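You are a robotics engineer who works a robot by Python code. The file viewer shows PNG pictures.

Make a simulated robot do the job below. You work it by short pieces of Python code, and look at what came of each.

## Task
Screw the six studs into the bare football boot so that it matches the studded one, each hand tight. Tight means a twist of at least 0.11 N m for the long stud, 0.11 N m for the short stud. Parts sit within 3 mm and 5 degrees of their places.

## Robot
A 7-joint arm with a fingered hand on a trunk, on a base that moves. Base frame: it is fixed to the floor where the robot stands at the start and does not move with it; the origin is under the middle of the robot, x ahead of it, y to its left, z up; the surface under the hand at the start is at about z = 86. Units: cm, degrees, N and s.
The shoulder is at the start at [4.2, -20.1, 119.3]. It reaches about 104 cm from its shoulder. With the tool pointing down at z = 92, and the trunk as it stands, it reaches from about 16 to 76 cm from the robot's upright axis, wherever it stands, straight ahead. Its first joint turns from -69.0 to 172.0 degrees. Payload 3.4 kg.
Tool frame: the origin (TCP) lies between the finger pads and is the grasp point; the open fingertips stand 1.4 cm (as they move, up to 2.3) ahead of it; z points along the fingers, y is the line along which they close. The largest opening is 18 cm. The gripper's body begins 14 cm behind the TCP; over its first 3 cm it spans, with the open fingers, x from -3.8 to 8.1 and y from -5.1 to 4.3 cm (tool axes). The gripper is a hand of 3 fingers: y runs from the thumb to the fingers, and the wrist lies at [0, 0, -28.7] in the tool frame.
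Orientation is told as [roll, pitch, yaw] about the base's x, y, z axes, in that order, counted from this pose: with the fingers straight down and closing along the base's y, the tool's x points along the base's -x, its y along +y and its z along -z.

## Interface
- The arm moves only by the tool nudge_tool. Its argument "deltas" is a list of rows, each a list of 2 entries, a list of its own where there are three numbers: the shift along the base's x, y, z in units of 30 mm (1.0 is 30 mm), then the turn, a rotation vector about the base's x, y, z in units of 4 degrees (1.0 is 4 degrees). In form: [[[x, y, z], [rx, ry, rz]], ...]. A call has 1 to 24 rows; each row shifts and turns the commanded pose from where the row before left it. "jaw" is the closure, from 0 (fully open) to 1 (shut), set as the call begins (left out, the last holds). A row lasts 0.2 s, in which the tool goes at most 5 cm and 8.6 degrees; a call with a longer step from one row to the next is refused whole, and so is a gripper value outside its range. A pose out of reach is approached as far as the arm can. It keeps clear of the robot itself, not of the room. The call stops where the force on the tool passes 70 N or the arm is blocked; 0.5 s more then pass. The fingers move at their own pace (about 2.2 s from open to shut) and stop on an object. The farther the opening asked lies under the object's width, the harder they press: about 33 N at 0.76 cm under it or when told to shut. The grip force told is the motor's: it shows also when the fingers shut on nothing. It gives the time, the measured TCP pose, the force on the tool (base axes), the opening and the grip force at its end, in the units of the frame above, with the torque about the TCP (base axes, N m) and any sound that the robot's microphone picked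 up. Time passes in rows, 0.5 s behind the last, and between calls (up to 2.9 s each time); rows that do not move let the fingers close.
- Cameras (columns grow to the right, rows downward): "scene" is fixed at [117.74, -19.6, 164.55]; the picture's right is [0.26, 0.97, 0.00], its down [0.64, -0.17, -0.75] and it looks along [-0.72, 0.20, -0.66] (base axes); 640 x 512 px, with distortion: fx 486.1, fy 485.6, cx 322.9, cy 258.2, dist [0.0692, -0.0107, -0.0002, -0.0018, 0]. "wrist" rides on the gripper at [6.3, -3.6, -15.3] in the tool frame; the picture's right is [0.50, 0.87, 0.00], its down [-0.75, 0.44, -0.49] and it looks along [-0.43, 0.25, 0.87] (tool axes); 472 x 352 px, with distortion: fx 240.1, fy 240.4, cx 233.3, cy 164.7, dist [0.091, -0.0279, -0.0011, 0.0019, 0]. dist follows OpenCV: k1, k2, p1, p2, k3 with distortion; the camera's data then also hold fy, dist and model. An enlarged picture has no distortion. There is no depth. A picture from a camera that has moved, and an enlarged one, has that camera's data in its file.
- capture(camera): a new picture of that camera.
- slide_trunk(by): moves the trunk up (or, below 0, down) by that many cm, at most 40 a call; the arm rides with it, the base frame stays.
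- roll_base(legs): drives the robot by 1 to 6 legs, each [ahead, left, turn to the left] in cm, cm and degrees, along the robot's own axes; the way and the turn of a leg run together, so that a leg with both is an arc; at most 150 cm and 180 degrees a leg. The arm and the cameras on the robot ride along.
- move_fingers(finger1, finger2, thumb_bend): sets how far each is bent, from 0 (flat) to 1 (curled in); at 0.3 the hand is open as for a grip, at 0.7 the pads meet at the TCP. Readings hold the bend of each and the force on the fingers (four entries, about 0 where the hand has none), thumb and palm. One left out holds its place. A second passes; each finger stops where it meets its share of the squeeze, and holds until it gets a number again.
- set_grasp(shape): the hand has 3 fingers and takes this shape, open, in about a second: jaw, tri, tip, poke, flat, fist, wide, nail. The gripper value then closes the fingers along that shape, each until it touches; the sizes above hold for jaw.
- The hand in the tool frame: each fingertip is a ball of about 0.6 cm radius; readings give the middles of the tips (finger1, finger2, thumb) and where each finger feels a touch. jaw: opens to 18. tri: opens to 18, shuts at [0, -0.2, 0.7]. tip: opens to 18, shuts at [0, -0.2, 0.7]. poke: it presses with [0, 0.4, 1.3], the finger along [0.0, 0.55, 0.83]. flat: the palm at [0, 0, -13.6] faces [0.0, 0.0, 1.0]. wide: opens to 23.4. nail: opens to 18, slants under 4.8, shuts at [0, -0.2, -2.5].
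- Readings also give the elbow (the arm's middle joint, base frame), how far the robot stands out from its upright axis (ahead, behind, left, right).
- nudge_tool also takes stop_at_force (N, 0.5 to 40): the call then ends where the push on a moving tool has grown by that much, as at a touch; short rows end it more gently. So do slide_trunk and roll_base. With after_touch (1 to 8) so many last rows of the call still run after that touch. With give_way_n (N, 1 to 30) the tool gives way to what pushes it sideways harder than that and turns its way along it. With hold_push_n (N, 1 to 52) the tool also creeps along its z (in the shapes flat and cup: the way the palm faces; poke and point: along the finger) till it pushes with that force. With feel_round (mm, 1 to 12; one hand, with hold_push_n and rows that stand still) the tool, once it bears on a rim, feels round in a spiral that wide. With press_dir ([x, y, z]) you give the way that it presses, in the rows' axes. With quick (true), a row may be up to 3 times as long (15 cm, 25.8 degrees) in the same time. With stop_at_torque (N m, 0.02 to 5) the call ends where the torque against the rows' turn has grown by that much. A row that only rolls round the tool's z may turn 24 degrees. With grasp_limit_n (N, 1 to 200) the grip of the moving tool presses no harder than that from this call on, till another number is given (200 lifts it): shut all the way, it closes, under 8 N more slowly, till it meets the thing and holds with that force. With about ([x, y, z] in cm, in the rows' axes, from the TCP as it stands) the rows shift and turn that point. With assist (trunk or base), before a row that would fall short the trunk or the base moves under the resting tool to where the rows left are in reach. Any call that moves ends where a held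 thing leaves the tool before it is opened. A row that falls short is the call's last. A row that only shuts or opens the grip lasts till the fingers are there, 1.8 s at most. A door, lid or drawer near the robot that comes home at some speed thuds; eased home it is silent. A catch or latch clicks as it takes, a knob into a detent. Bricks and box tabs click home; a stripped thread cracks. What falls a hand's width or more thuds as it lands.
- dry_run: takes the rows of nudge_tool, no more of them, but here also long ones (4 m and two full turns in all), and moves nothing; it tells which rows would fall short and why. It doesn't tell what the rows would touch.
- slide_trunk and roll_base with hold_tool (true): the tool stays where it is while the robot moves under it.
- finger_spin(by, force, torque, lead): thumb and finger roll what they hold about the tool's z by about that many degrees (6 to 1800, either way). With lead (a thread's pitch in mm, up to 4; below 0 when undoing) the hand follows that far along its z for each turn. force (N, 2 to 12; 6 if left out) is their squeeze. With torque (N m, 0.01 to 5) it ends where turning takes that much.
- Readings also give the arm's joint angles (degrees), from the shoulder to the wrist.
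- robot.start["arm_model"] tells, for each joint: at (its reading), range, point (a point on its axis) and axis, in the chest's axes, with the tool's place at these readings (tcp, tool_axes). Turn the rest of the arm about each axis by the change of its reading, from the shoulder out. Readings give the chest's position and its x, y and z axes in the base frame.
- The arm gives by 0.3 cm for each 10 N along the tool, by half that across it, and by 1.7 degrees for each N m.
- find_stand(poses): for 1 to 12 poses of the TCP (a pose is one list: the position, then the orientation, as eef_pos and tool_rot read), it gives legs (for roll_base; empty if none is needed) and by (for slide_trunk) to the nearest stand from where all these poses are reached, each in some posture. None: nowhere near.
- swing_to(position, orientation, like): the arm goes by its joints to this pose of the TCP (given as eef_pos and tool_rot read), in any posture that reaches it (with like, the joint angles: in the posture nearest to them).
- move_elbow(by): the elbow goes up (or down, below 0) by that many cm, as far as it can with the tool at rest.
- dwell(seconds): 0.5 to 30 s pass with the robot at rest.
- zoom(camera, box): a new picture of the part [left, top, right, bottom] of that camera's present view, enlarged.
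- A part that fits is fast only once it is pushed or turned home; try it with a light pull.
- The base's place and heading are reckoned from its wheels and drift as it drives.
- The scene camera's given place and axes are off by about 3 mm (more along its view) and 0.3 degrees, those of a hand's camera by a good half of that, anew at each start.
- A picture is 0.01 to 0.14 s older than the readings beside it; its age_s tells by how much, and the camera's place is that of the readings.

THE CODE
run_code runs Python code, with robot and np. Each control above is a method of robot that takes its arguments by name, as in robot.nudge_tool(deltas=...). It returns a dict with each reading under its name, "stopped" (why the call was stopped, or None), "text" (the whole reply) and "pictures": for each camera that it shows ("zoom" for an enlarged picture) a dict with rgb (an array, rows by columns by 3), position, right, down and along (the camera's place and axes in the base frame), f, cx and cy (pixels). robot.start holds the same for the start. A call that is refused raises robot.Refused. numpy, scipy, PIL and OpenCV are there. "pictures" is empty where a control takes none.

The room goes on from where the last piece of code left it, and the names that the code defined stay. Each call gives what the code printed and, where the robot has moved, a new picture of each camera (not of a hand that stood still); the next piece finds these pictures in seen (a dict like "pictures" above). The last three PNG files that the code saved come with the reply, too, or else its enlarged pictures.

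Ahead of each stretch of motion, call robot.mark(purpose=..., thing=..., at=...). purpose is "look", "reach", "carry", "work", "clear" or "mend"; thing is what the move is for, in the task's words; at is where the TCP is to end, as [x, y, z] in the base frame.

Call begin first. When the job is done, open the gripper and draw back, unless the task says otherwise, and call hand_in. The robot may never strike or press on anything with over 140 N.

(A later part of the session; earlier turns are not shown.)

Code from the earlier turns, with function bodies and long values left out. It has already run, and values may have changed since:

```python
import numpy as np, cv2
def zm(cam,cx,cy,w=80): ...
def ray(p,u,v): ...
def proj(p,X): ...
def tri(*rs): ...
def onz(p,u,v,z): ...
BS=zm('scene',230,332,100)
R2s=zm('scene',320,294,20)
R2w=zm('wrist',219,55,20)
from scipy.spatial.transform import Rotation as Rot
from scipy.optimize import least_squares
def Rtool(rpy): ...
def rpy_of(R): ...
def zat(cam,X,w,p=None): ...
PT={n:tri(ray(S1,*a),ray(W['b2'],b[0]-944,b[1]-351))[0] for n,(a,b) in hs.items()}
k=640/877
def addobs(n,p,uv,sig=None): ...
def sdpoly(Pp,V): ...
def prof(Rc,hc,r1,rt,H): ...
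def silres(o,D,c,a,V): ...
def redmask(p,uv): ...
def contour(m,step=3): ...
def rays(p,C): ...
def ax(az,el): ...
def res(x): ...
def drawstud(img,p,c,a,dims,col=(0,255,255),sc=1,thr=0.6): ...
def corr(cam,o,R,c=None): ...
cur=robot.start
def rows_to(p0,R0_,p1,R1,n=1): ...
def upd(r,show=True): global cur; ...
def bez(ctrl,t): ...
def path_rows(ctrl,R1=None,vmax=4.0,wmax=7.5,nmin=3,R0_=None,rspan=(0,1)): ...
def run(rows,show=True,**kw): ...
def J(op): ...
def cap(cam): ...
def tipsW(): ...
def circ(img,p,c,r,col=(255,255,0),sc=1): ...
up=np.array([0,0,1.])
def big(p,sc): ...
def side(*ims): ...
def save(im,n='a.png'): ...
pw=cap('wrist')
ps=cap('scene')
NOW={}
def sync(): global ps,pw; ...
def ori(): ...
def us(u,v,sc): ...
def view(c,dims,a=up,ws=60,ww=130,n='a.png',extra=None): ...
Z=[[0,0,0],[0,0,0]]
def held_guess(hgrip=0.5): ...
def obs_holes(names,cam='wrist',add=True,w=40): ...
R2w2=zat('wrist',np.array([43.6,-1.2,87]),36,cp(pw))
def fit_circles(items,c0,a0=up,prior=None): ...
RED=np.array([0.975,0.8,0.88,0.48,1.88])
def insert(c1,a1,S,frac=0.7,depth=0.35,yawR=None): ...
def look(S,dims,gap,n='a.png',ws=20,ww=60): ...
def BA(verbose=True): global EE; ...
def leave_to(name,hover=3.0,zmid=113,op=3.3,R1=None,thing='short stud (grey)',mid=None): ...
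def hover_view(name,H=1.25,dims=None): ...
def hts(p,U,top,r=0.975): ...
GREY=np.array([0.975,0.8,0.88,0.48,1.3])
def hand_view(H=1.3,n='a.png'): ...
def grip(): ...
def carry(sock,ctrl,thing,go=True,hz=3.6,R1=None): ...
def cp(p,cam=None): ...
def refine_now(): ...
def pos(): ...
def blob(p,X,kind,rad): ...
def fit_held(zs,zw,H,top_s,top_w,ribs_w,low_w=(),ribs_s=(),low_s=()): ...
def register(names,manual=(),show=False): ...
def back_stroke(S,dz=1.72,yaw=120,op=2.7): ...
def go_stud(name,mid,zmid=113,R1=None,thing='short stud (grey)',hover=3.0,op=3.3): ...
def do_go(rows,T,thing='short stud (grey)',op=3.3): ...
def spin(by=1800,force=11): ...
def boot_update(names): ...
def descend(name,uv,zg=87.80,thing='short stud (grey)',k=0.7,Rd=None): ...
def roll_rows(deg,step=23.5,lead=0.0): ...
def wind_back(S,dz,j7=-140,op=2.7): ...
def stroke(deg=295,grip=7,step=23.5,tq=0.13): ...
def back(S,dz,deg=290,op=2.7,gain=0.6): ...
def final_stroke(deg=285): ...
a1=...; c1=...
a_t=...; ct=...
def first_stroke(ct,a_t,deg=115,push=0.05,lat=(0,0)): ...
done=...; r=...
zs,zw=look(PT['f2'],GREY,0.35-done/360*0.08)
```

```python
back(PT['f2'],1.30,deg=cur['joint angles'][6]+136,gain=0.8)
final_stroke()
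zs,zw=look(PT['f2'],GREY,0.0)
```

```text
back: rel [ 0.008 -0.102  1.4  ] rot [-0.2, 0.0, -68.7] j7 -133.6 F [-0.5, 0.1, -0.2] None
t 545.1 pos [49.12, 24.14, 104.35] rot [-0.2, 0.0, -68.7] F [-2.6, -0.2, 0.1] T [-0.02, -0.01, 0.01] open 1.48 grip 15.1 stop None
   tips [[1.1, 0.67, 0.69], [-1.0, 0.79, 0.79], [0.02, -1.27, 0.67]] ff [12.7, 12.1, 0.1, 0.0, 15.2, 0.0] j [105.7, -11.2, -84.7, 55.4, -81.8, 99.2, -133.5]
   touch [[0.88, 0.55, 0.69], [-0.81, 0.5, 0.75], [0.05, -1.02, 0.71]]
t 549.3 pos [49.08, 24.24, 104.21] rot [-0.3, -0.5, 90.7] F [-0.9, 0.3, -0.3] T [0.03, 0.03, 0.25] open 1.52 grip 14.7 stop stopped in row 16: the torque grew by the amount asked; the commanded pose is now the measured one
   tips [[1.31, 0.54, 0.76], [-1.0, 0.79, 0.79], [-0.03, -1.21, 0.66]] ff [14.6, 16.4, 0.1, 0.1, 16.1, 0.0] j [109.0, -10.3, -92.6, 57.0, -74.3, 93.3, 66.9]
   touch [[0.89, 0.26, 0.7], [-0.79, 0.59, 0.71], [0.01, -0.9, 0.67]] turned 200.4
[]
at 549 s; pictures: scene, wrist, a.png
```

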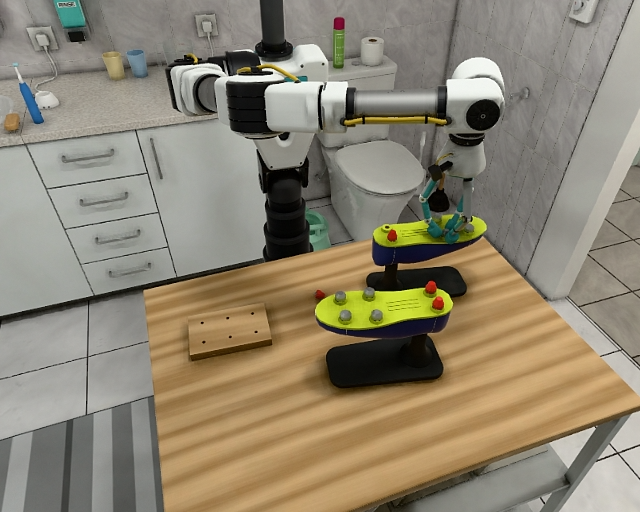

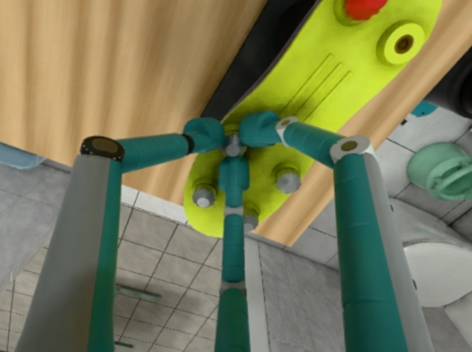

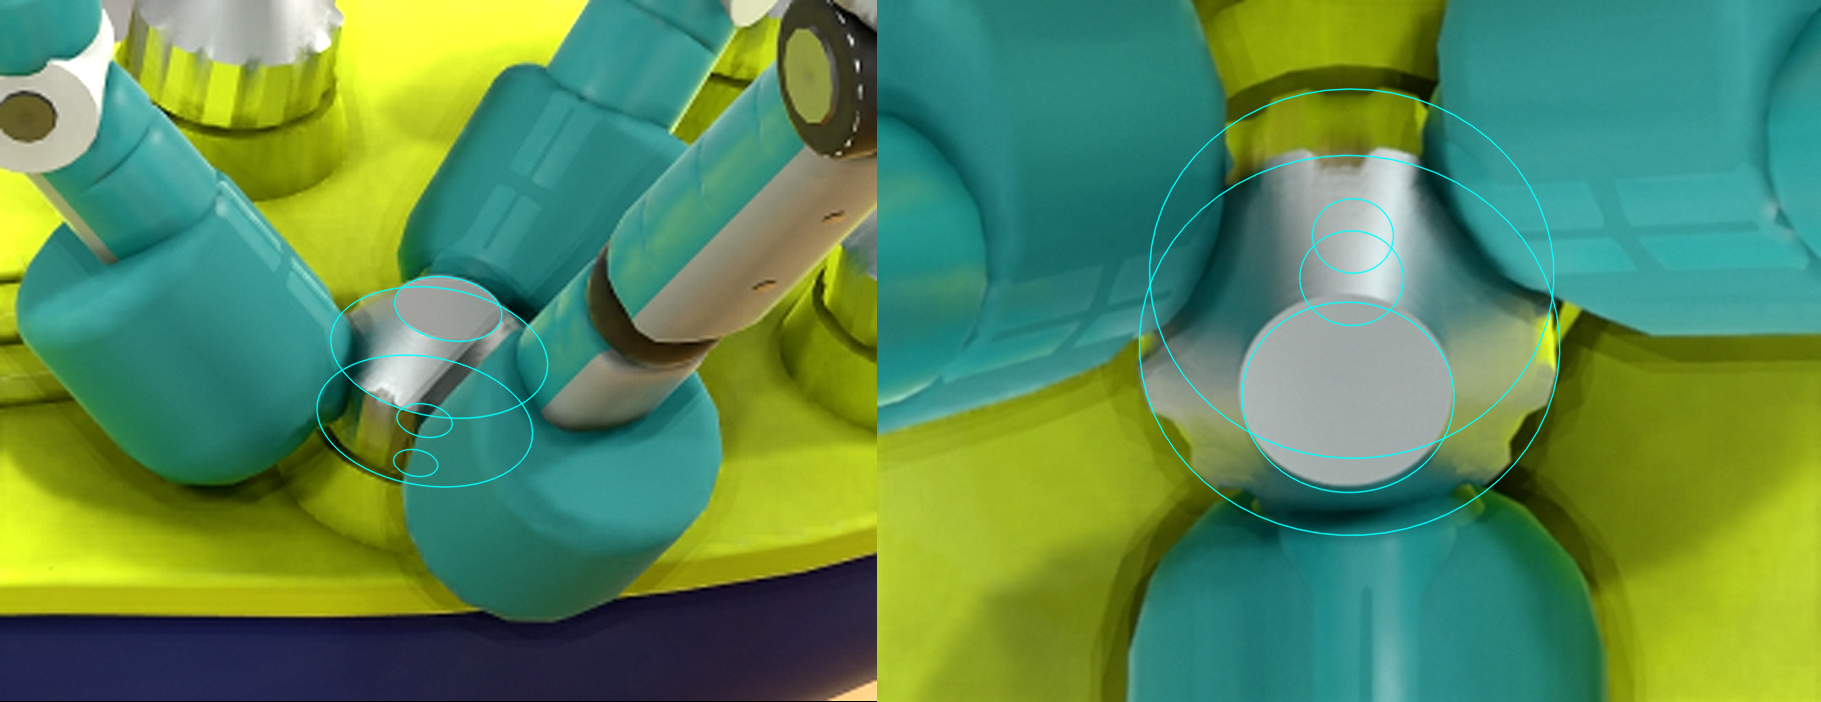

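```python
R2s['cam']='scene';R2w['cam']='wrist'
R2n=zat('scene',np.array([43.6,-1.4,87]),20,cp(ps))
save(side(R2s['rgb'],R2n['rgb']),'b.png')
def fit_red(views,c0,a0,dims=RED,free=False):
    CC=[contour(redmask(p,proj(cp(p),c0+a0*0.8)[0]),4) for p in views]
    RR=[rays(cp(p),C) for p,C in zip(views,CC)]
    e1=np.cross(a0,[0.3,0.5,0.2]);e1/=np.linalg.norm(e1);e2=np.cross(a0,e1)
    def A(x): a=a0+x[3]*e1+x[4]*e2; return a/np.linalg.norm(a)
    def res(x):
        V=prof(*(dims+(x[5:10] if free else 0)))
        return np.concatenate([silres(o_,D,x[:3],A(x),V) for o_,D in RR])
    s=least_squares(res,np.r_[c0,0,0,np.zeros(5 if free else 0)],loss='cauchy',f_scale=0.03)
    return s.x[:3],A(s.x),s
cL,aL,s=fit_red([R2n,R2w,R2w2],np.array([43.7,-1.3,87.2]),ax(1.278,-0.4),dims=np.array([0.96,0.8,0.88,0.55,1.88]))
print(cL,aL,'az',np.degrees(np.arctan2(aL[1],aL[0])),'el',np.degrees(np.arcsin(aL[2])),np.median(np.abs(s.fun)))
ims=[]
for z,sc in ((R2n,1.37),(R2w,2),(R2w2,1.5)):
    im=big(z,sc); drawstud(im,cp(z),cL,aL,RED,sc=sc,thr=0.5); h,w=im.shape[:2]; ims.append(im[h//2-250:h//2+250,w//2-300:w//2+300])
save(side(*ims))
BS['cam']='scene'
PT['b1']=onz(cp(BS),(1138-944)*k if False else (1138-944)*640/877,269*640/877,PT['b2'][2])
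ims,o=obs_holes(['b1','b2','b4'],cam='scene',add=False,w=20)
for n,(z,c) in o.items(): print(n,onz(cp(z),*c,PT[n][2]),PT[n])
PT['b1']=onz(cp(o['b1'][0]),*o['b1'][1],PT['b2'][2])
for uv in [(1014,211),(1674,94),(1743,412),(1034,549)]: print(onz(cp(BS),(uv[0]-944)*640/877,uv[1]*640/877,PT['b2'][2]))
```

```text
[43.407 -1.521 87.104] [ 0.286  0.897 -0.337] az 72.31937648894062 el -19.711547168913953 0.02088154220575298
b1 [321.148 255.869] [320.31  255.881] [0.481 0.673]
b2 [318.42  256.413] [318.82  256.319] [0.483 0.665]
b4 [320.19  256.296] [320.837 256.391] [0.493 0.679]
b1 [ 46.36  -26.6    87.968] [ 46.357 -26.607  87.968]
b2 [ 46.412 -21.405  87.968] [ 46.411 -21.396  87.968]
b4 [ 51.567 -26.656  87.967] [ 51.57  -26.645  87.967]
[ 43.734 -29.346  87.968]
[ 43.957 -13.387  87.968]
[ 54.284 -13.531  87.968]
[ 54.096 -29.464  87.968]
at 549 s; pictures: b.png, a.png
```

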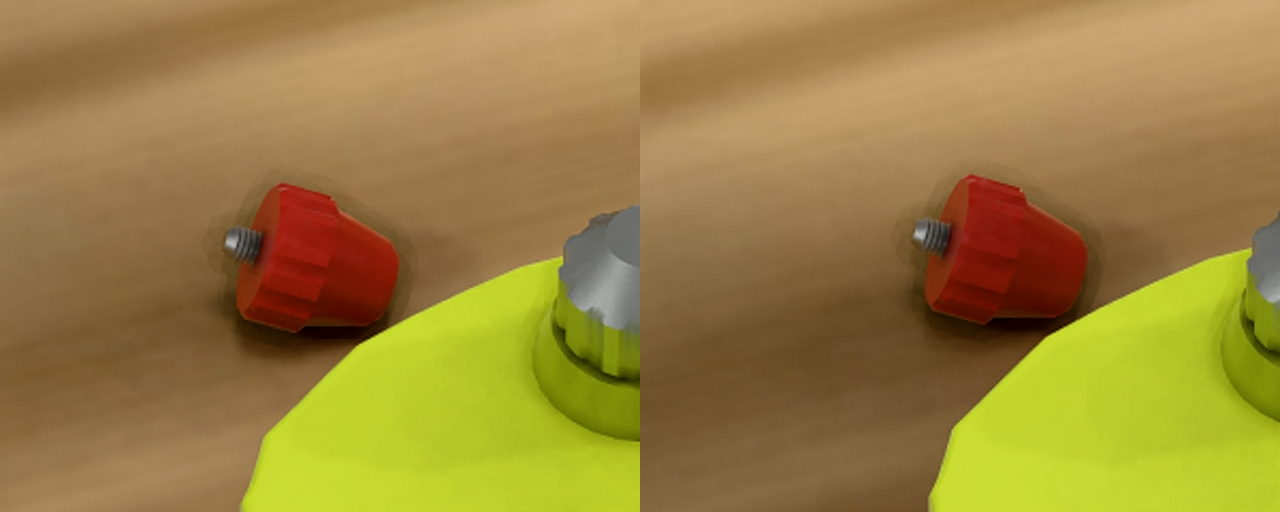

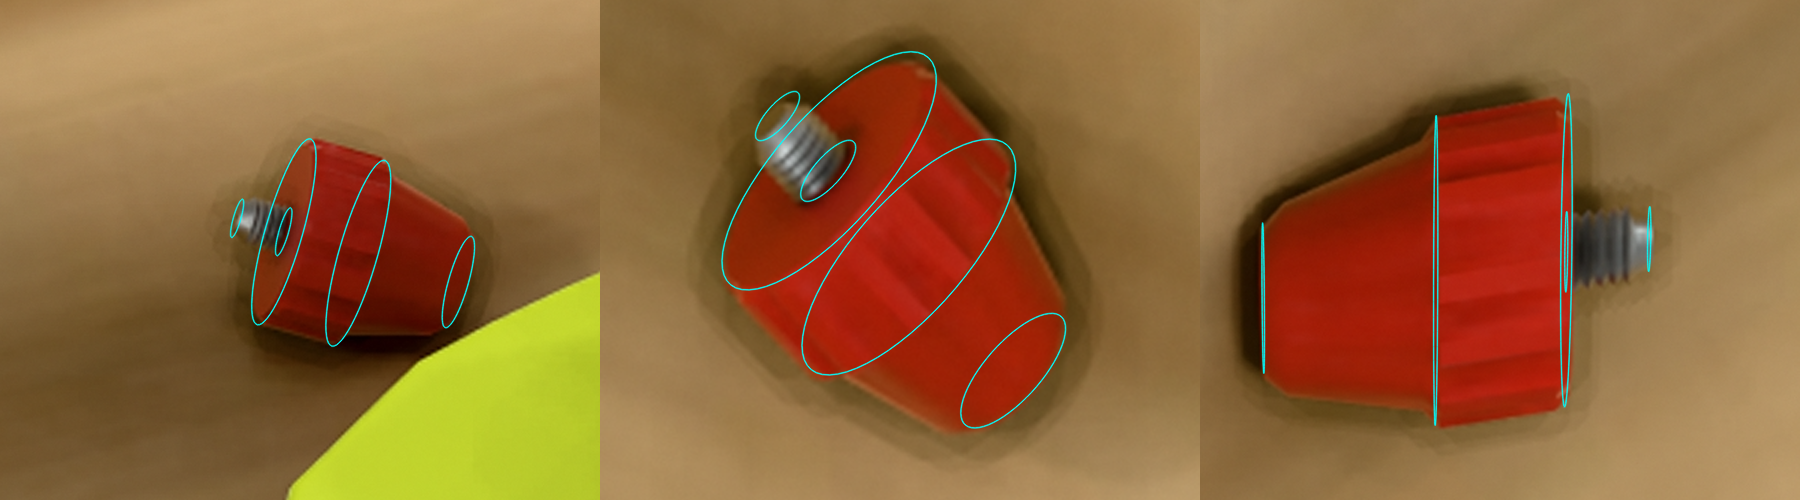

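```python
def Rpinch(azd,th):
    u=np.array([np.cos(np.radians(azd)),np.sin(np.radians(azd)),0]); t=np.radians(th)
    z=-np.sin(t)*u-np.cos(t)*up; y=-np.cos(t)*u+np.sin(t)*up
    return np.stack([np.cross(y,z),y,z],1)
azL=np.degrees(np.arctan2(aL[1],aL[0]))
Rp=Rpinch(azL,6); Pp=cL+aL*0.55-Rp@np.array([0,0.75,1.0])
print(rpy_of(Rp),Pp)
for azp,phi in ((azL,84),(90,84),(60,84)):
    Rq=Rpinch(azp,-phi); Pq=PT['b1']+[0,0,0.9]-Rq@np.array([0,0.7,1.0])
    rows=rows_to(pos(),ori(),[44,1,113],Rp,4)+rows_to(np.array([44,1,113.]),Rp,Pp,Rp,3)+rows_to(Pp,Rp,Pp+[0,-4,10],Rp,2)+rows_to(Pp+[0,-4,10],Rp,Pq+[0,0,6],Rq,10)+rows_to(Pq+[0,0,6],Rq,Pq,Rq,2)
    print(azp,rpy_of(Rq),Pq,robot.dry_run(deltas=rows)['text'])
```

```text
[  6.      0.    162.319] [43.822 -0.217 87.835]
72.31937648894062 [-84.      0.    162.319] [ 46.081 -27.478  89.669] every row is in reach
fingertips at the last pose, as now bent (base frame): [[47.5, -27.4, 89.2], [45.3, -26.7, 89.0], [46.3, -26.8, 90.8]]
90 [-84.   0. 180.] [ 46.36  -27.521  89.669] every row is in reach
fingertips at the last pose, as now bent (base frame): [[47.6, -27.0, 89.2], [45.3, -27.0, 89.0], [46.3, -26.8, 90.8]]
60 [-84.   0. 150.] [ 45.9   -27.398  89.669] every row is in reach
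fingertips at the last pose, as now bent (base frame): [[47.3, -27.6, 89.2], [45.3, -26.5, 89.0], [46.3, -26.8, 90.8]]
at 549 s; pictures: scene, wrist
```

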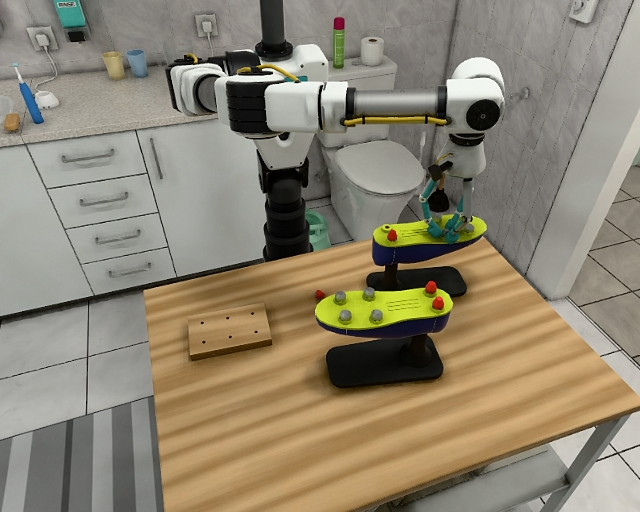

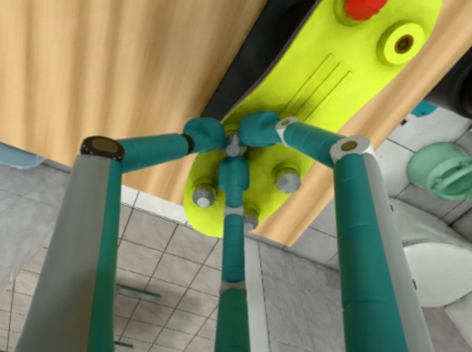

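```python
robot.mark(purpose='clear',thing='screwed-in stud',at=list(map(float,pos())))
run([Z],jaw=J(3.3),grasp_limit_n=7)
zt=Rp[:,2]
A=Pp-zt*24; H_=Pp-zt*4.0
robot.mark(purpose='reach',thing='long stud (red, lying)',at=list(map(float,H_)))
rows,pts=path_rows([pos()+[0,0,10],[46,10,114],A],Rp,vmax=4.3,wmax=8.2,rspan=(0.1,1))
print(np.round(pts,1).tolist())
run(rows)
upd(robot.set_grasp(shape='jaw'))
rows,pts=path_rows([H_],Rp,vmax=2.0)
run(rows,jaw=J(3.6)); print(sync()); print(cur['bend'])
zs,zw=view(cL,RED,a=aL,ws=90,ww=200)
```

```text
t 550.7 pos [49.12, 24.2, 104.22] rot [-0.4, -0.7, 90.6] F [-1.4, -0.8, -0.6] T [0.01, 0.03, -0.02] open 3.27 grip 0.0 stop None
   tips [[2.03, 1.11, 0.67], [-1.86, 1.19, 0.75], [0.0, -2.29, 0.71]] ff [0.0, 0.0, 0.0, 0.0, 0.1, 0.0] j [109.0, -10.2, -92.6, 57.0, -74.3, 93.3, 66.9]
[[49.1, 24.2, 104.2], [49.1, 24.2, 104.7], [49.1, 24.0, 106.0], [48.9, 23.3, 108.1], [48.5, 21.5, 110.2], [48.1, 19.3, 111.6], [47.5, 16.7, 112.4], [47.0, 14.1, 112.9], [46.4, 11.4, 113.0], [45.9, 8.8, 112.9], [45.3, 6.1, 112.6], [44.9, 3.9, 112.2], [44.7, 2.6, 111.8], [44.6, 2.2, 111.7]]
t 553.7 pos [44.57, 2.13, 111.84] rot [5.8, 0.3, 162.1] F [-0.6, -0.1, 0.3] T [0.03, 0.01, 0.01] open 3.3 grip 0.1 stop None
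   tips [[2.03, 1.11, 0.67], [-1.86, 1.19, 0.75], [0.0, -2.29, 0.71]] ff [0.1, 0.0, 0.0, 0.1, 0.0, 0.0] j [117.5, 18.1, -92.4, 87.7, -67.6, 102.1, -2.0]
t 554.6 pos [44.6, 2.15, 111.82] rot [5.9, 0.3, 162.0] F [-0.3, 0.3, -0.4] T [-0.02, 0.0, 0.01] open 17.9 grip 0.1 stop None
   tips [[8.29, 4.76, 0.73], [-8.27, 4.87, 0.75], [0.0, -9.55, 0.72]] ff [0.0, 0.1, 0.1, 0.1, 0.0, 0.0] j [117.5, 18.1, -92.4, 87.6, -67.6, 102.2, -2.0]
t 557.7 pos [44.04, 0.17, 91.82] rot [5.9, 0.2, 162.6] F [-0.4, -0.7, -0.8] T [-0.02, -0.02, -0.01] open 3.73 grip 0.1 stop None
   tips [[2.24, 1.16, 0.69], [-2.07, 1.19, 0.68], [0.05, -2.55, 0.74]] ff [0.0, 0.0, 0.0, 0.1, 0.1, 0.0] j [102.7, 21.8, -102.1, 98.5, -82.3, 86.4, 2.5]
(array([44.05 ,  0.224, 91.928]), array([  5.949,   0.174, 162.606]))
[0.62, 0.62, 0.62]
at 558 s; pictures: scene, wrist, a.png
```

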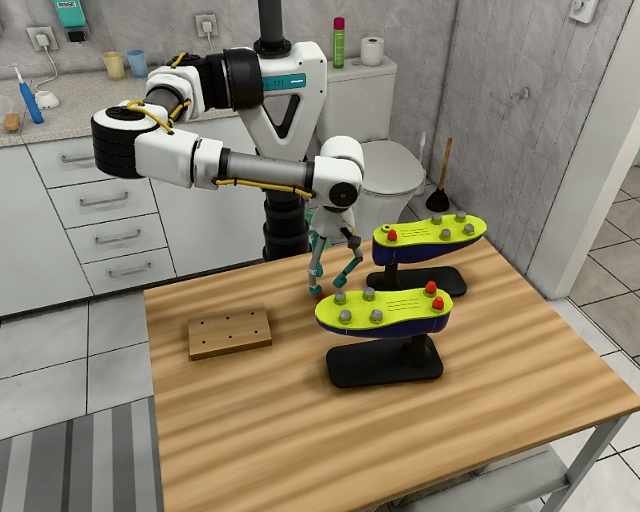

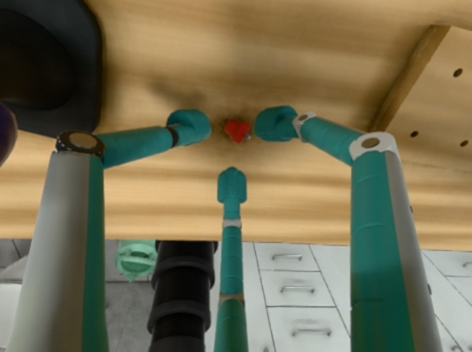

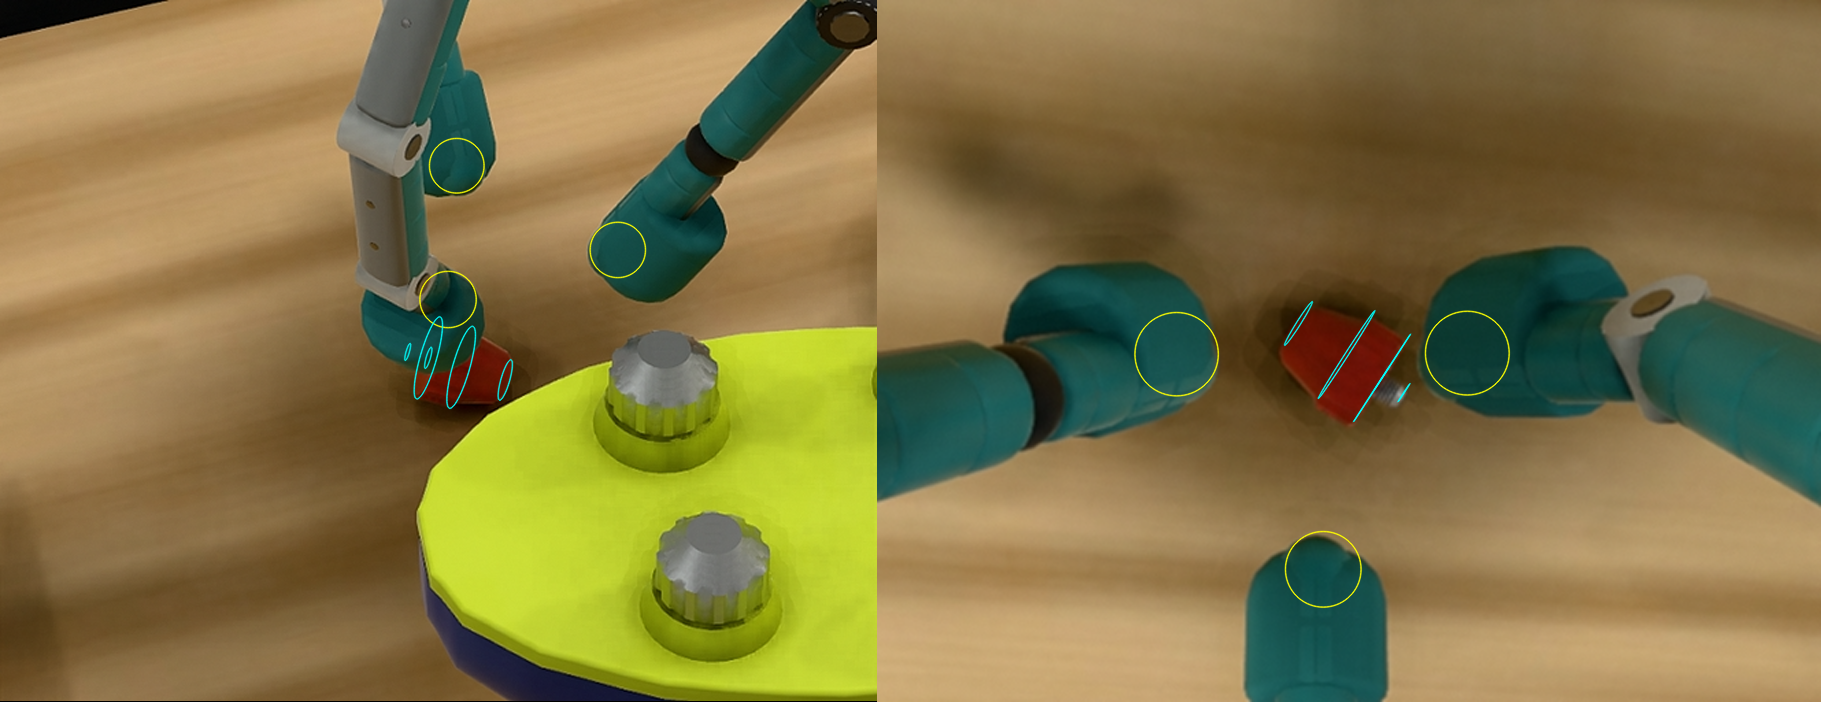

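```python
zs2=zat('scene',pos()+[0,0,6],170,cp(ps)); save(big(zs2,2)); save(big(pw,3),'b.png')
q=cp(zs2)
X=tri(ray(cp(zs),*us(424,287,1.37)),ray(cp(zw),*us(1652-877,302,2))); print('DIP hub f1',ori().T@(X[0]-pos()),X[1])
zw3=zat('wrist',cL+aL*0.7,56,cp(pw)); im=big(zw3,2); drawstud(im,cp(zw3),cL,aL,RED,sc=2,thr=0.5); save(im,'c.png')
```

```text
DIP hub f1 [ 4.637  1.853 -1.997] [0.06297392474313065, 0.0629739247431413]
at 558 s; pictures: a.png, b.png, c.png
```

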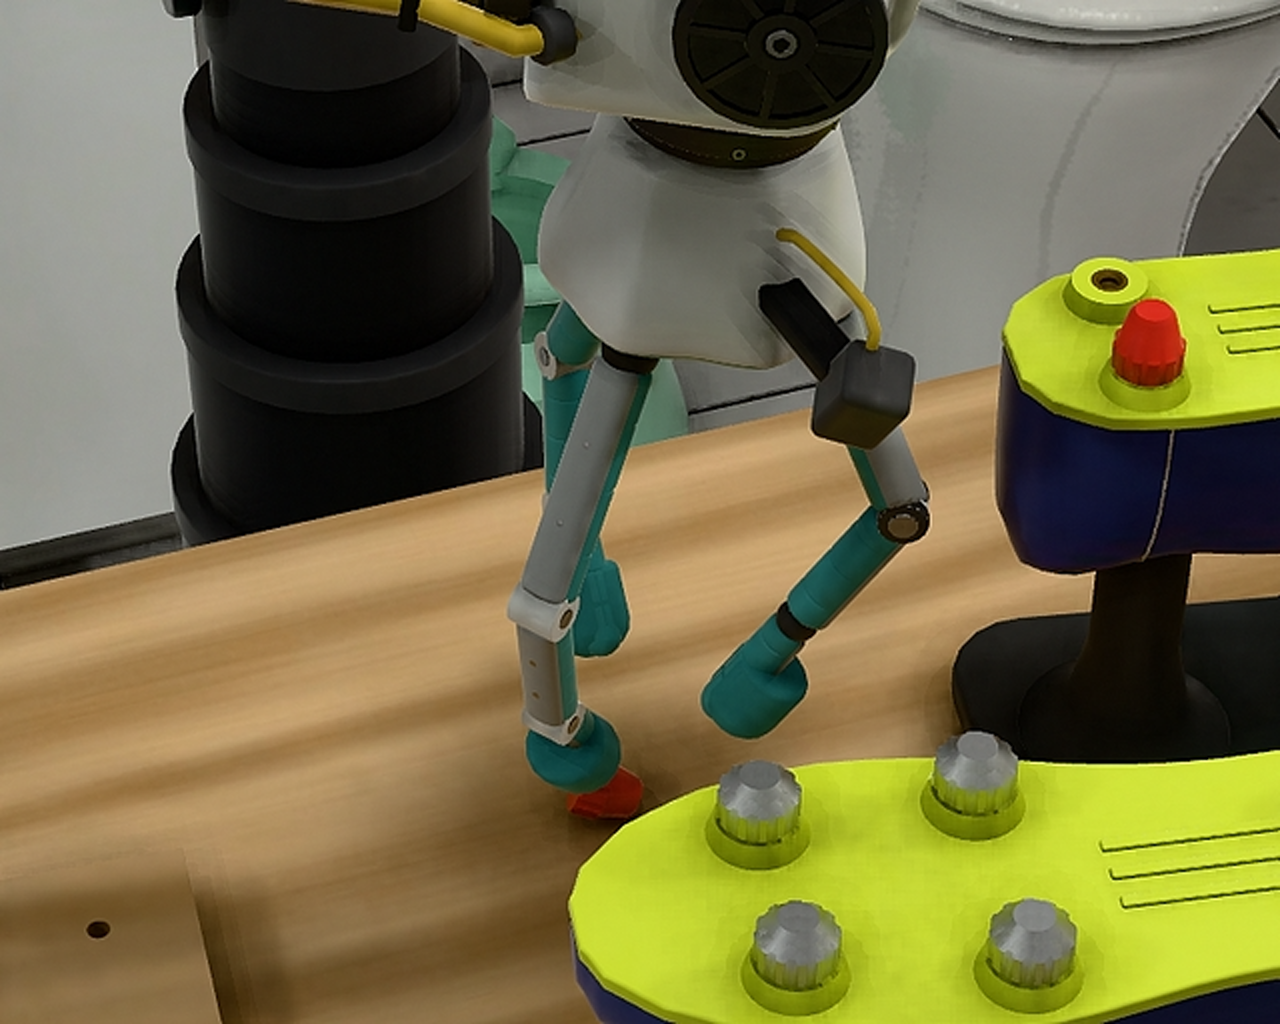

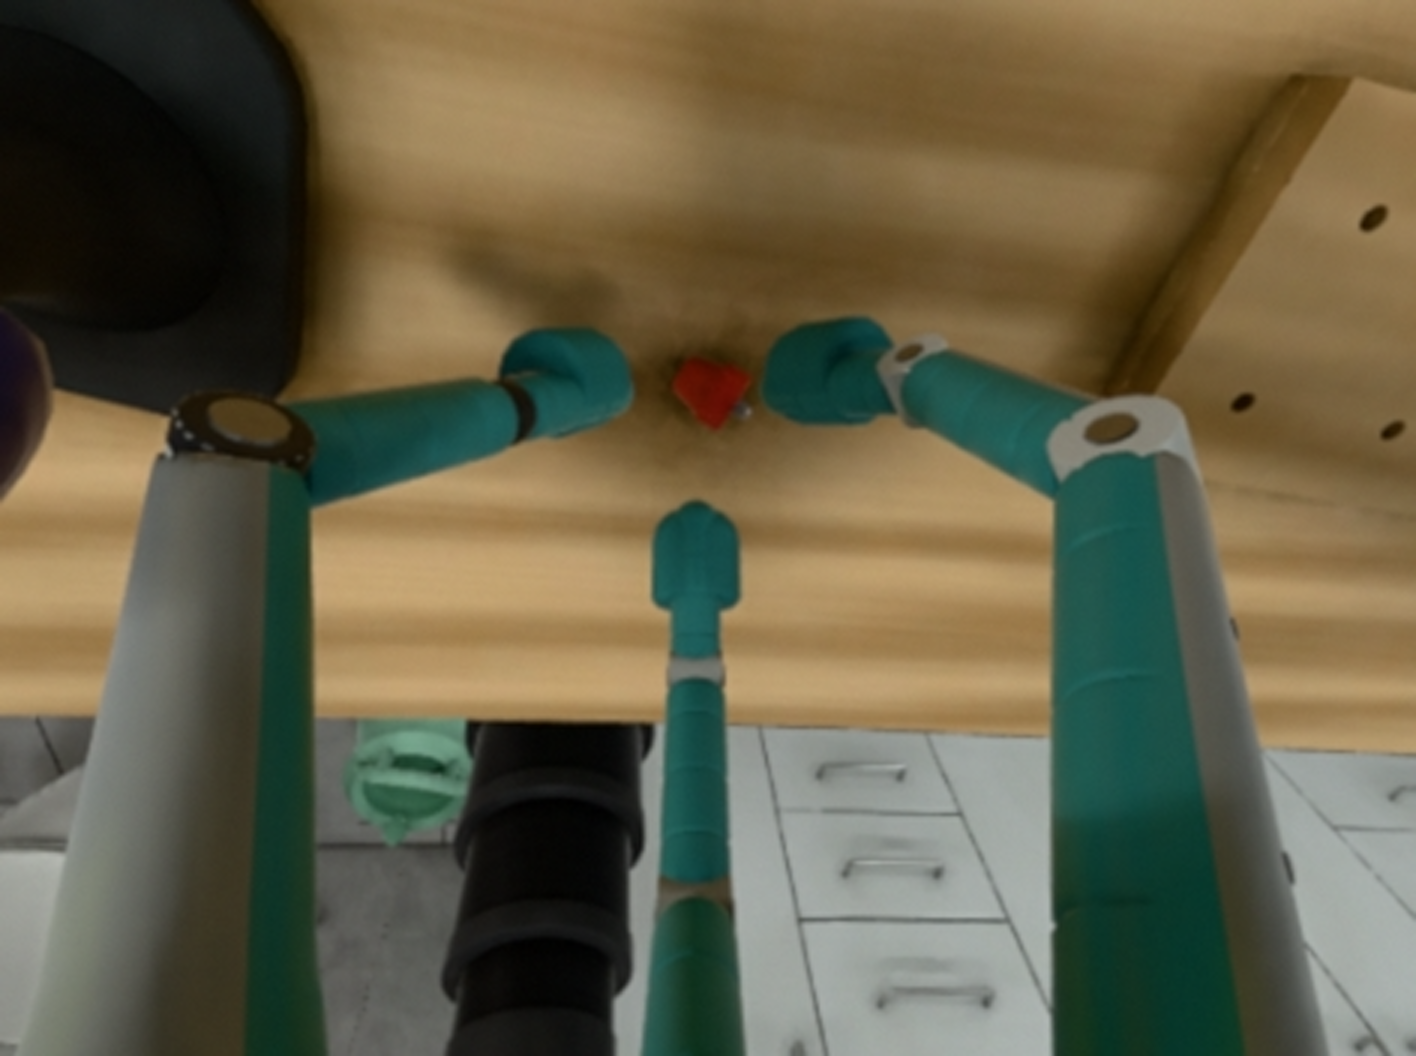

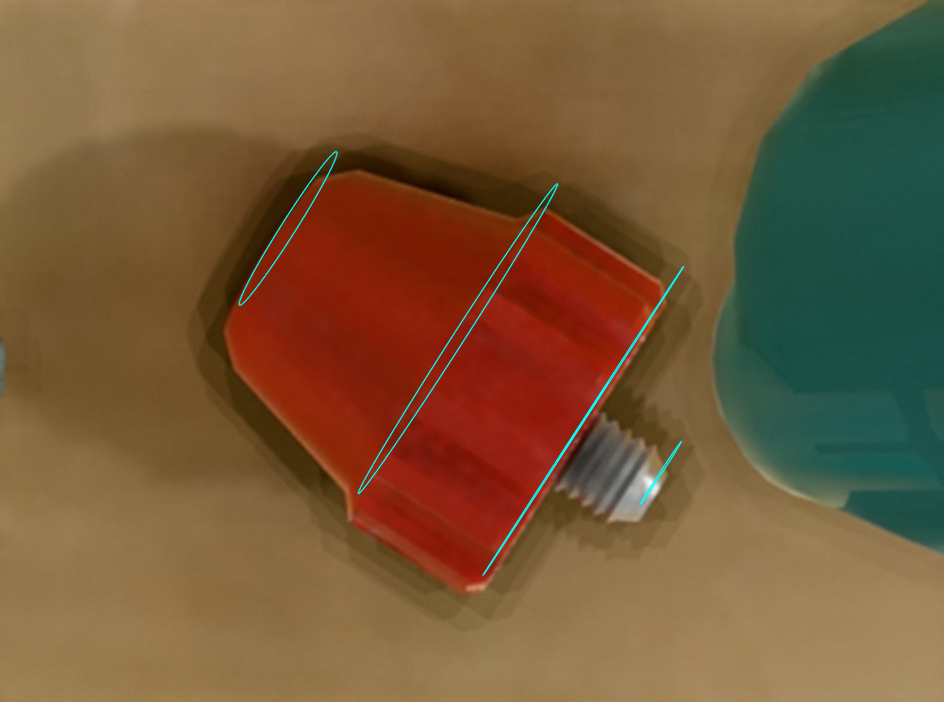

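```python
for n,a_,b_ in (('PIP f1',(566,618),(1110,427)),('PIP th',(903,522),(250,419)),('DIP f1',(572,727),(909,351))):
    X=tri(ray(cp(zs2),*us(*a_,2)),ray(cp(pw),*us(*b_,3))); t=ori().T@(X[0]-pos()); print(n,t,np.hypot(*t[:2]),X[1])
ps_=cp(ps)
edge=[onz(ps_,*uv,85.95) for uv in [(144.5,291),(163,511),(300,262)]]; print(edge)
def finger_pts(rho,ang):
    e=np.array([np.cos(np.radians(ang)),np.sin(np.radians(ang)),0])
    K=[(rho,0.72,0.55),(rho+2.55,-1.9,0.65),(rho*0.75+5.3,-6.0,0.85),(3.8,-14,1.0)]
    P_=[];R_=[]
    for (r0,z0,a0),(r1,z1,a1_) in zip(K[:-1],K[1:]):
        for t in np.linspace(0,1,12): P_.append(e*(r0+(r1-r0)*t)+[0,0,z0+(z1-z0)*t]); R_.append(a0+(a1_-a0)*t)
    return np.array(P_),np.array(R_)
def boxd(P_,lo,hi): 
    q=np.maximum(lo-P_,P_-hi); return np.linalg.norm(np.maximum(q,0),axis=1)+np.minimum(q.max(1),0)
def clear(hole,azp,phi,hp,rho=1.55):
    Rq=Rpinch(azp,-phi); pin=np.array([0,rho/2,0.72]); p=PT[hole]+[0,0,hp]-Rq@pin
    P_=np.vstack([finger_pts(rho,a)[0] for a in (30,150)]); R_=np.r_[finger_pts(rho,30)[1],finger_pts(rho,30)[1]]
    Wp=p+P_@Rq.T
    db=(boxd(Wp,np.array([43.75,-29.4,85]),np.array([54.1,-13.4,87.97]))-R_).min()
    body=np.array([[r*np.cos(t),r*np.sin(t),z] for z,r in ((-14,4.4),(-17,4.6),(-20,5),(-24,5.5),(-28,6.5)) for t in np.linspace(0,np.pi,9)])
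    Wb=np.vstack([Wp,p+body@Rq.T]); Rb=np.r_[R_,np.zeros(len(body))]
    dt=(boxd(Wb,np.array([31.0,-37.8,82]),np.array([82,45,85.95]))-Rb).min()
    return round(db,2),round(dt,2)
for phi in (60,66,72,78,84):
    beta=np.radians(110-6-phi); hp=0.9*np.sin(beta)+0.6*np.cos(beta)
    print(phi,round(np.degrees(beta)),round(hp,2),[(a,clear('b1',a,phi,hp)) for a in (35,45,55,72,90)])
```

```text
PIP f1 [ 5.76   2.469 -7.036] 6.266676458330855 [0.021065304958693753, 0.021065304958693777]
PIP th [ 0.816 -6.53  -7.369] 6.581141525383418 [0.030795404612004636, 0.030795404611990134]
DIP f1 [ 4.622  1.894 -1.943] 4.995087826773761 [0.014799472578211268, 0.014799472578203228]
[array([ 31.48 , -38.519,  85.95 ]), array([ 81.1  , -35.002,  85.95 ]), array([30.809, -2.431, 85.95 ])]
60 44 1.06 [(35, (np.float64(0.5), np.float64(2.52))), (45, (np.float64(0.5), np.float64(2.52))), (55, (np.float64(0.5), np.float64(2.52))), (72, (np.float64(0.5), np.float64(2.52))), (90, (np.float64(0.5), np.float64(2.52)))]
66 38 1.03 [(35, (np.float64(0.38), np.float64(2.3))), (45, (np.float64(0.37), np.float64(2.3))), (55, (np.float64(0.37), np.float64(2.3))), (72, (np.float64(0.34), np.float64(2.3))), (90, (np.float64(0.28), np.float64(2.3)))]
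72 32 0.99 [(35, (np.float64(0.17), np.float64(1.89))), (45, (np.float64(0.17), np.float64(1.89))), (55, (np.float64(0.16), np.float64(1.89))), (72, (np.float64(0.08), np.float64(1.89))), (90, (np.float64(-0.06), np.float64(1.89)))]
78 26 0.93 [(35, (np.float64(-0.04), np.float64(1.1))), (45, (np.float64(-0.05), np.float64(1.1))), (55, (np.float64(-0.07), np.float64(1.1))), (72, (np.float64(-0.2), np.float64(1.1))), (90, (np.float64(-0.42), np.float64(1.1)))]
84 20 0.87 [(35, (np.float64(-0.27), np.float64(0.3))), (45, (np.float64(-0.27), np.float64(0.3))), (55, (np.float64(-0.3), np.float64(0.3))), (72, (np.float64(-0.48), np.float64(0.3))), (90, (np.float64(-0.71), np.float64(0.3)))]
at 558 s; pictures: none, as the robot has not moved
```

```python
def fit_red_xy(p,c0,a0,dims=np.array([0.96,0.8,0.88,0.57,1.87])):
    C=contour(redmask(p,proj(cp(p),c0+a0*0.8)[0]),4); o_,D=rays(cp(p),C); V=prof(*dims)
    def res(x): return silres(o_,D,c0+[x[0],x[1],0],Rot.from_rotvec([0,0,x[2]]).apply(a0),V)
    s=least_squares(res,[0,0,0.],loss='cauchy',f_scale=0.03)
    return c0+[s.x[0],s.x[1],0],Rot.from_rotvec([0,0,s.x[2]]).apply(a0),np.median(np.abs(s.fun))
cW,aW,e=fit_red_xy(zw3,cL+[0,0,NOW['p'][2]-pos()[2]],aL); print(cW,cL,np.degrees(np.arctan2(aW[1],aW[0])),e)
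rel=cW-NOW['p']
azL=0.5*(azL+np.degrees(np.arctan2(aW[1],aW[0])))
Rp=Rpinch(azL,8.0)
c_est=np.r_[pos()[:2]+rel[:2],cL[2]]
Pp=c_est+aL*0.58-Rp@np.array([-0.07,0.89,0.72]); print(Pp,pos())
robot.mark(purpose='reach',thing='long stud (red, lying)',at=list(map(float,Pp)))
rows,pts=path_rows([Pp-Rp[:,2]*2,Pp],Rp,vmax=0.7)
run(rows,jaw=J(3.0),stop_at_force=3); print(sync())
zs,zw=view(cL,RED,a=aL,ws=36,ww=100)
```

```text
[43.282 -1.486 87.158] [43.407 -1.521 87.104] 73.30842804406213 0.015969251730790366
[43.799 -0.076 87.498] [44.045  0.197 91.874]
t 560.6 pos [43.78, -0.1, 87.77] rot [7.4, 0.1, 163.1] F [0.5, 0.2, 3.0] T [0.04, 0.0, -0.01] open 3.03 grip 0.0 stop stopped in row 10: the force on the tool changed by as much as was asked; the commanded pose now lies on the row's line, as far along as the tool got
   tips [[1.77, 1.04, 0.68], [-1.87, 1.04, 0.66], [0.05, -2.13, 0.73]] ff [0.0, 0.0, 0.0, 0.1, 2.8, 0.0] j [99.4, 20.6, -104.4, 97.5, -85.3, 84.8, 2.5]
(array([43.89 , -0.006, 87.826]), array([  7.42 ,  -0.009, 163.073]))
at 561 s; pictures: scene, wrist, a.png
```

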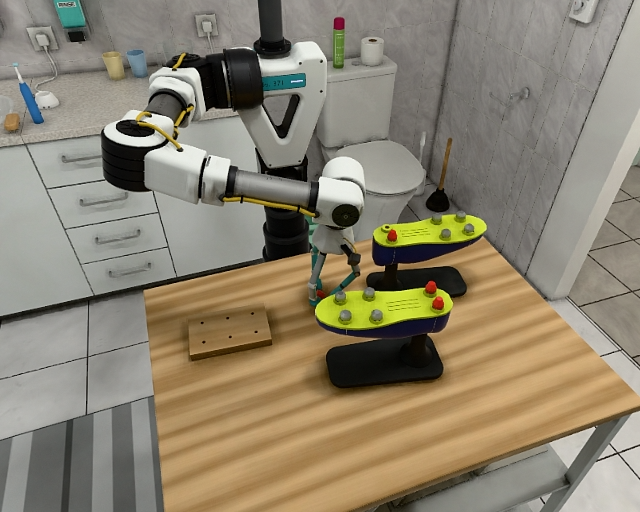

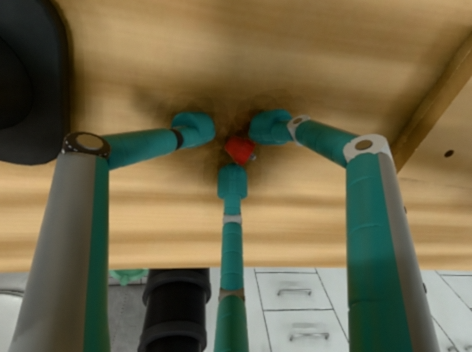

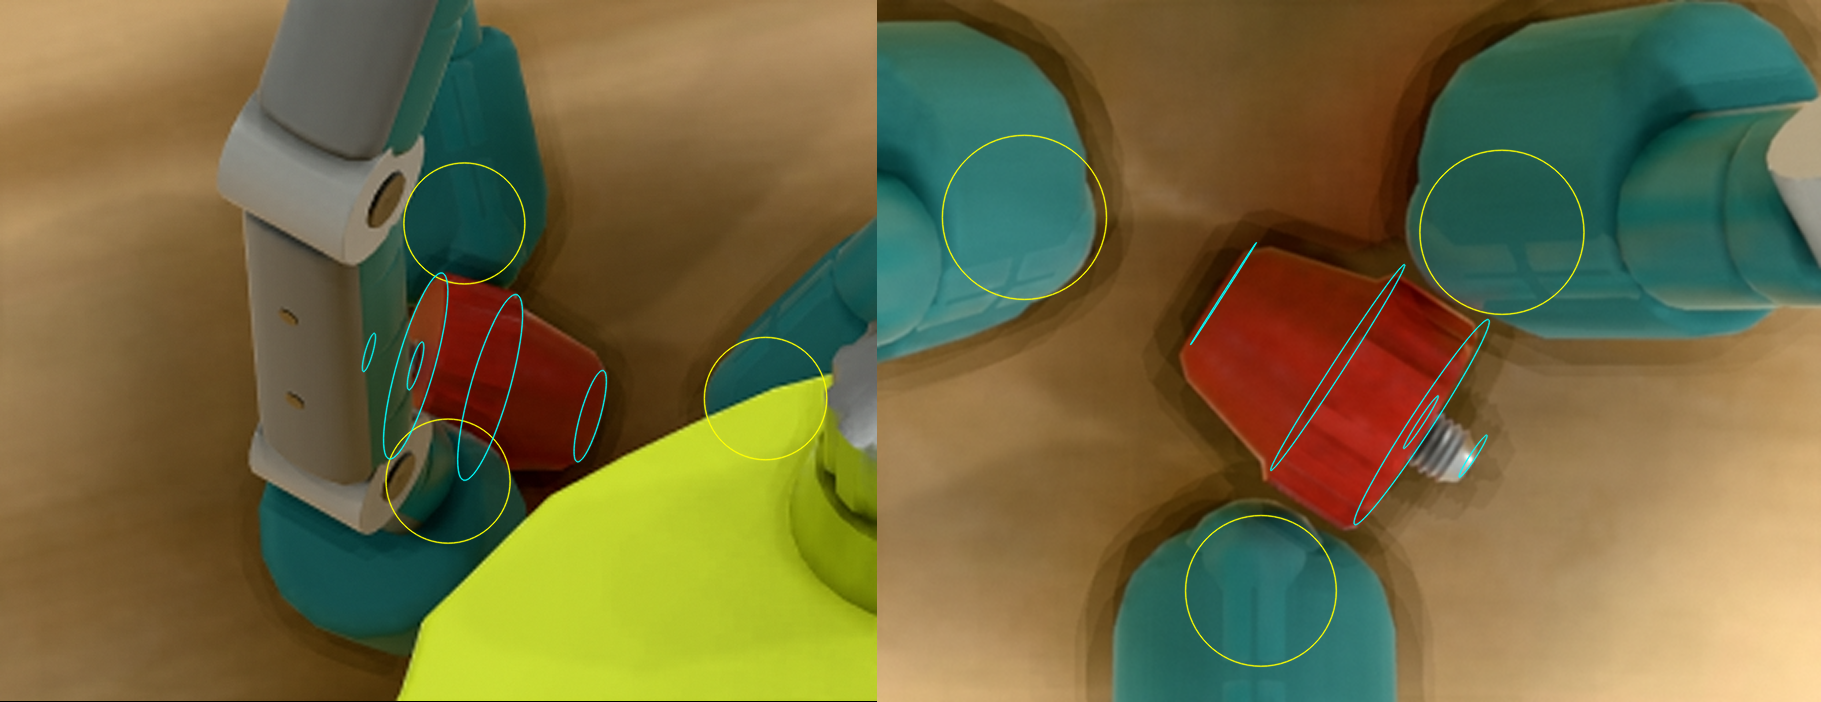

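```python
print(cur.get('touch'),cur['text'][-900:])
print(tipsW())
t=[x for x in cur['touch'] if isinstance(x,(list,tuple))] if isinstance(cur.get('touch'),list) else None
print(t, None if not t else pos()+ori()@np.array(t[0]))
zz=zat('scene',pos(),44,cp(ps)); save(big(zz,2))
```

```text
[None, None, [0.08, -2.29, 1.36]] ck: 560.6
eef_pos: [43.78, -0.1, 87.77]
tool_rot: [7.4, 0.1, 163.1]
wrist_force: [0.5, 0.2, 3.0]
wrist_torque: [0.04, 0.0, -0.01]
opening: 3.03
gripper_force: 0.0
shape: jaw
bend: [0.64, 0.64, 0.63]
finger forces: [0.0, 0.0, 0.0, 0.1, 2.8, 0.0]
fingertips: [[1.77, 1.04, 0.68], [-1.87, 1.04, 0.66], [0.05, -2.13, 0.73]]
touch: [-, -, [0.08, -2.29, 1.36]]
joint angles: [99.4, 20.6, -104.4, 97.5, -85.3, 84.8, 2.5]
elbow: [41.0, -30.96, 122.63]
joints allow a turn about the tool's z of: [170.0, -170.0]
trunk travel left (down, up): [-30.8, 23.4]
robot x, y, heading: [-0.32, -0.09, -0.4]
stands out: [55.9, 25.5, 23.8, 38.2]
chest position: [0.58, -0.36, 120.45]
chest axes: [[0.9986, 0.0001, -0.0534], [0.0, 1.0, 0.0025], [0.0534, -0.0025, 0.9986]]
stopped in row 10: the force on the tool changed by as much as was asked; the commanded pose now lies on the row's line, as far along as the tool got
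[[45.202 -1.639 87.258]
 [41.721 -0.577 87.278]
 [44.47   1.863 86.799]]
[[0.08, -2.29, 1.36]] [44.521  1.928 86.154]
at 561 s; pictures: a.png
```

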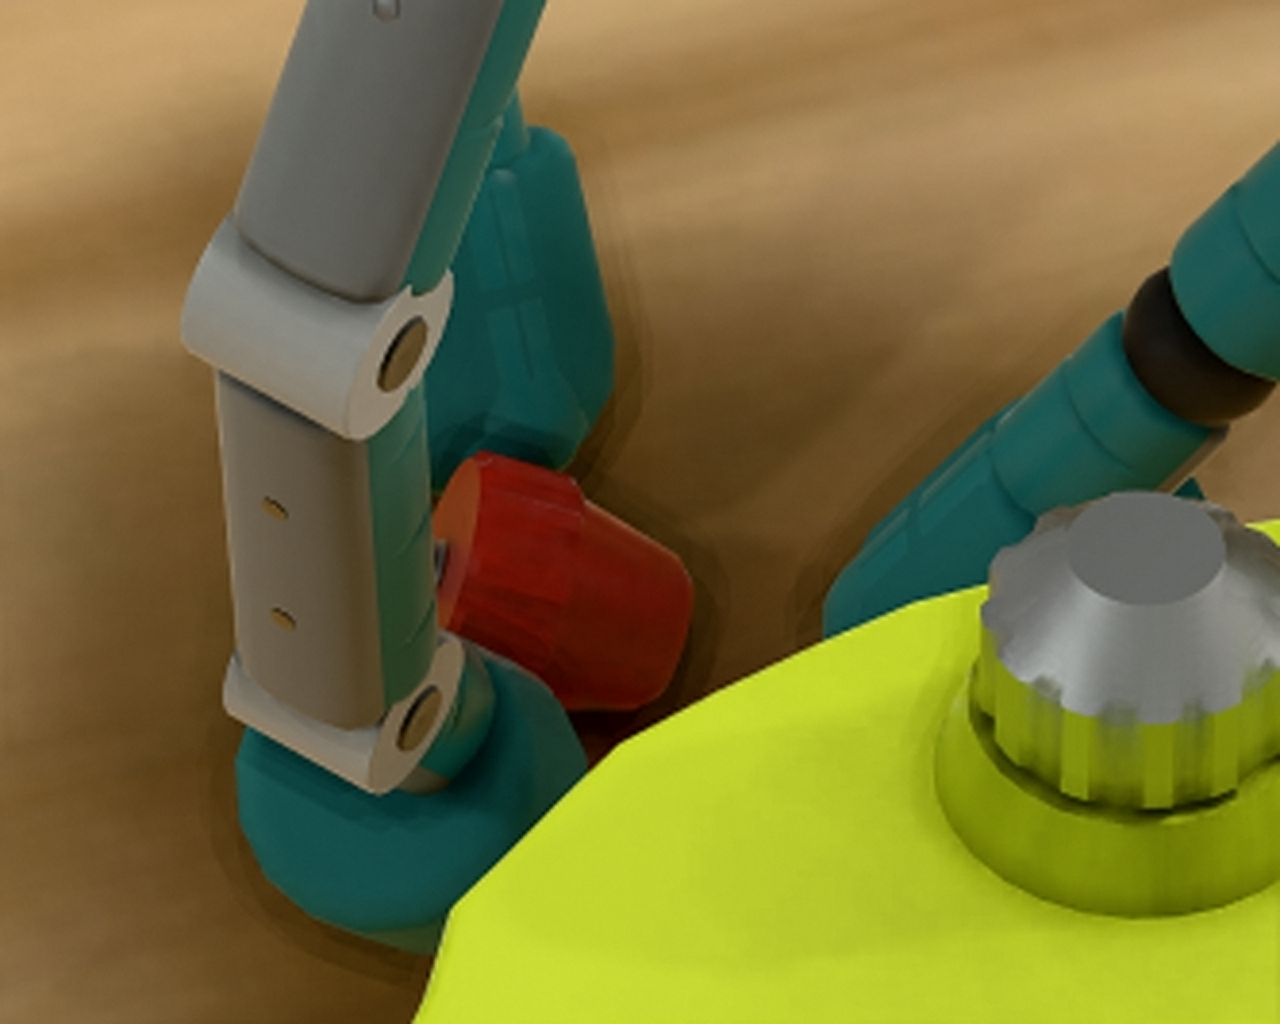

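```python
r=upd(robot.move_fingers(finger1=0.668,finger2=0.668)); print(r['bend'],r.get('touch')); print(sync())
zs,zw=view(cL,RED,a=aL,ws=36,ww=100)
```

```text
t 562.0 pos [43.78, -0.14, 87.81] rot [7.8, -0.3, 163.1] F [0.6, -0.2, 2.1] T [0.05, -0.01, 0.02] open 1.73 grip 4.5 stop None
   tips [[1.41, 0.82, 0.86], [-1.54, 0.83, 0.83], [0.05, -2.13, 0.73]] ff [2.9, 3.1, 0.0, 0.0, 2.5, 0.1] j [99.4, 20.5, -104.3, 97.1, -84.9, 85.1, 2.2]
[0.66, 0.65, 0.63] [[0.91, 0.77, 0.79], [-0.99, 0.82, 0.8], [0.2, -2.33, 1.33]]
(array([43.946, -0.006, 87.795]), array([  7.656,  -0.332, 163.118]))
at 562 s; pictures: scene, wrist, a.png
```

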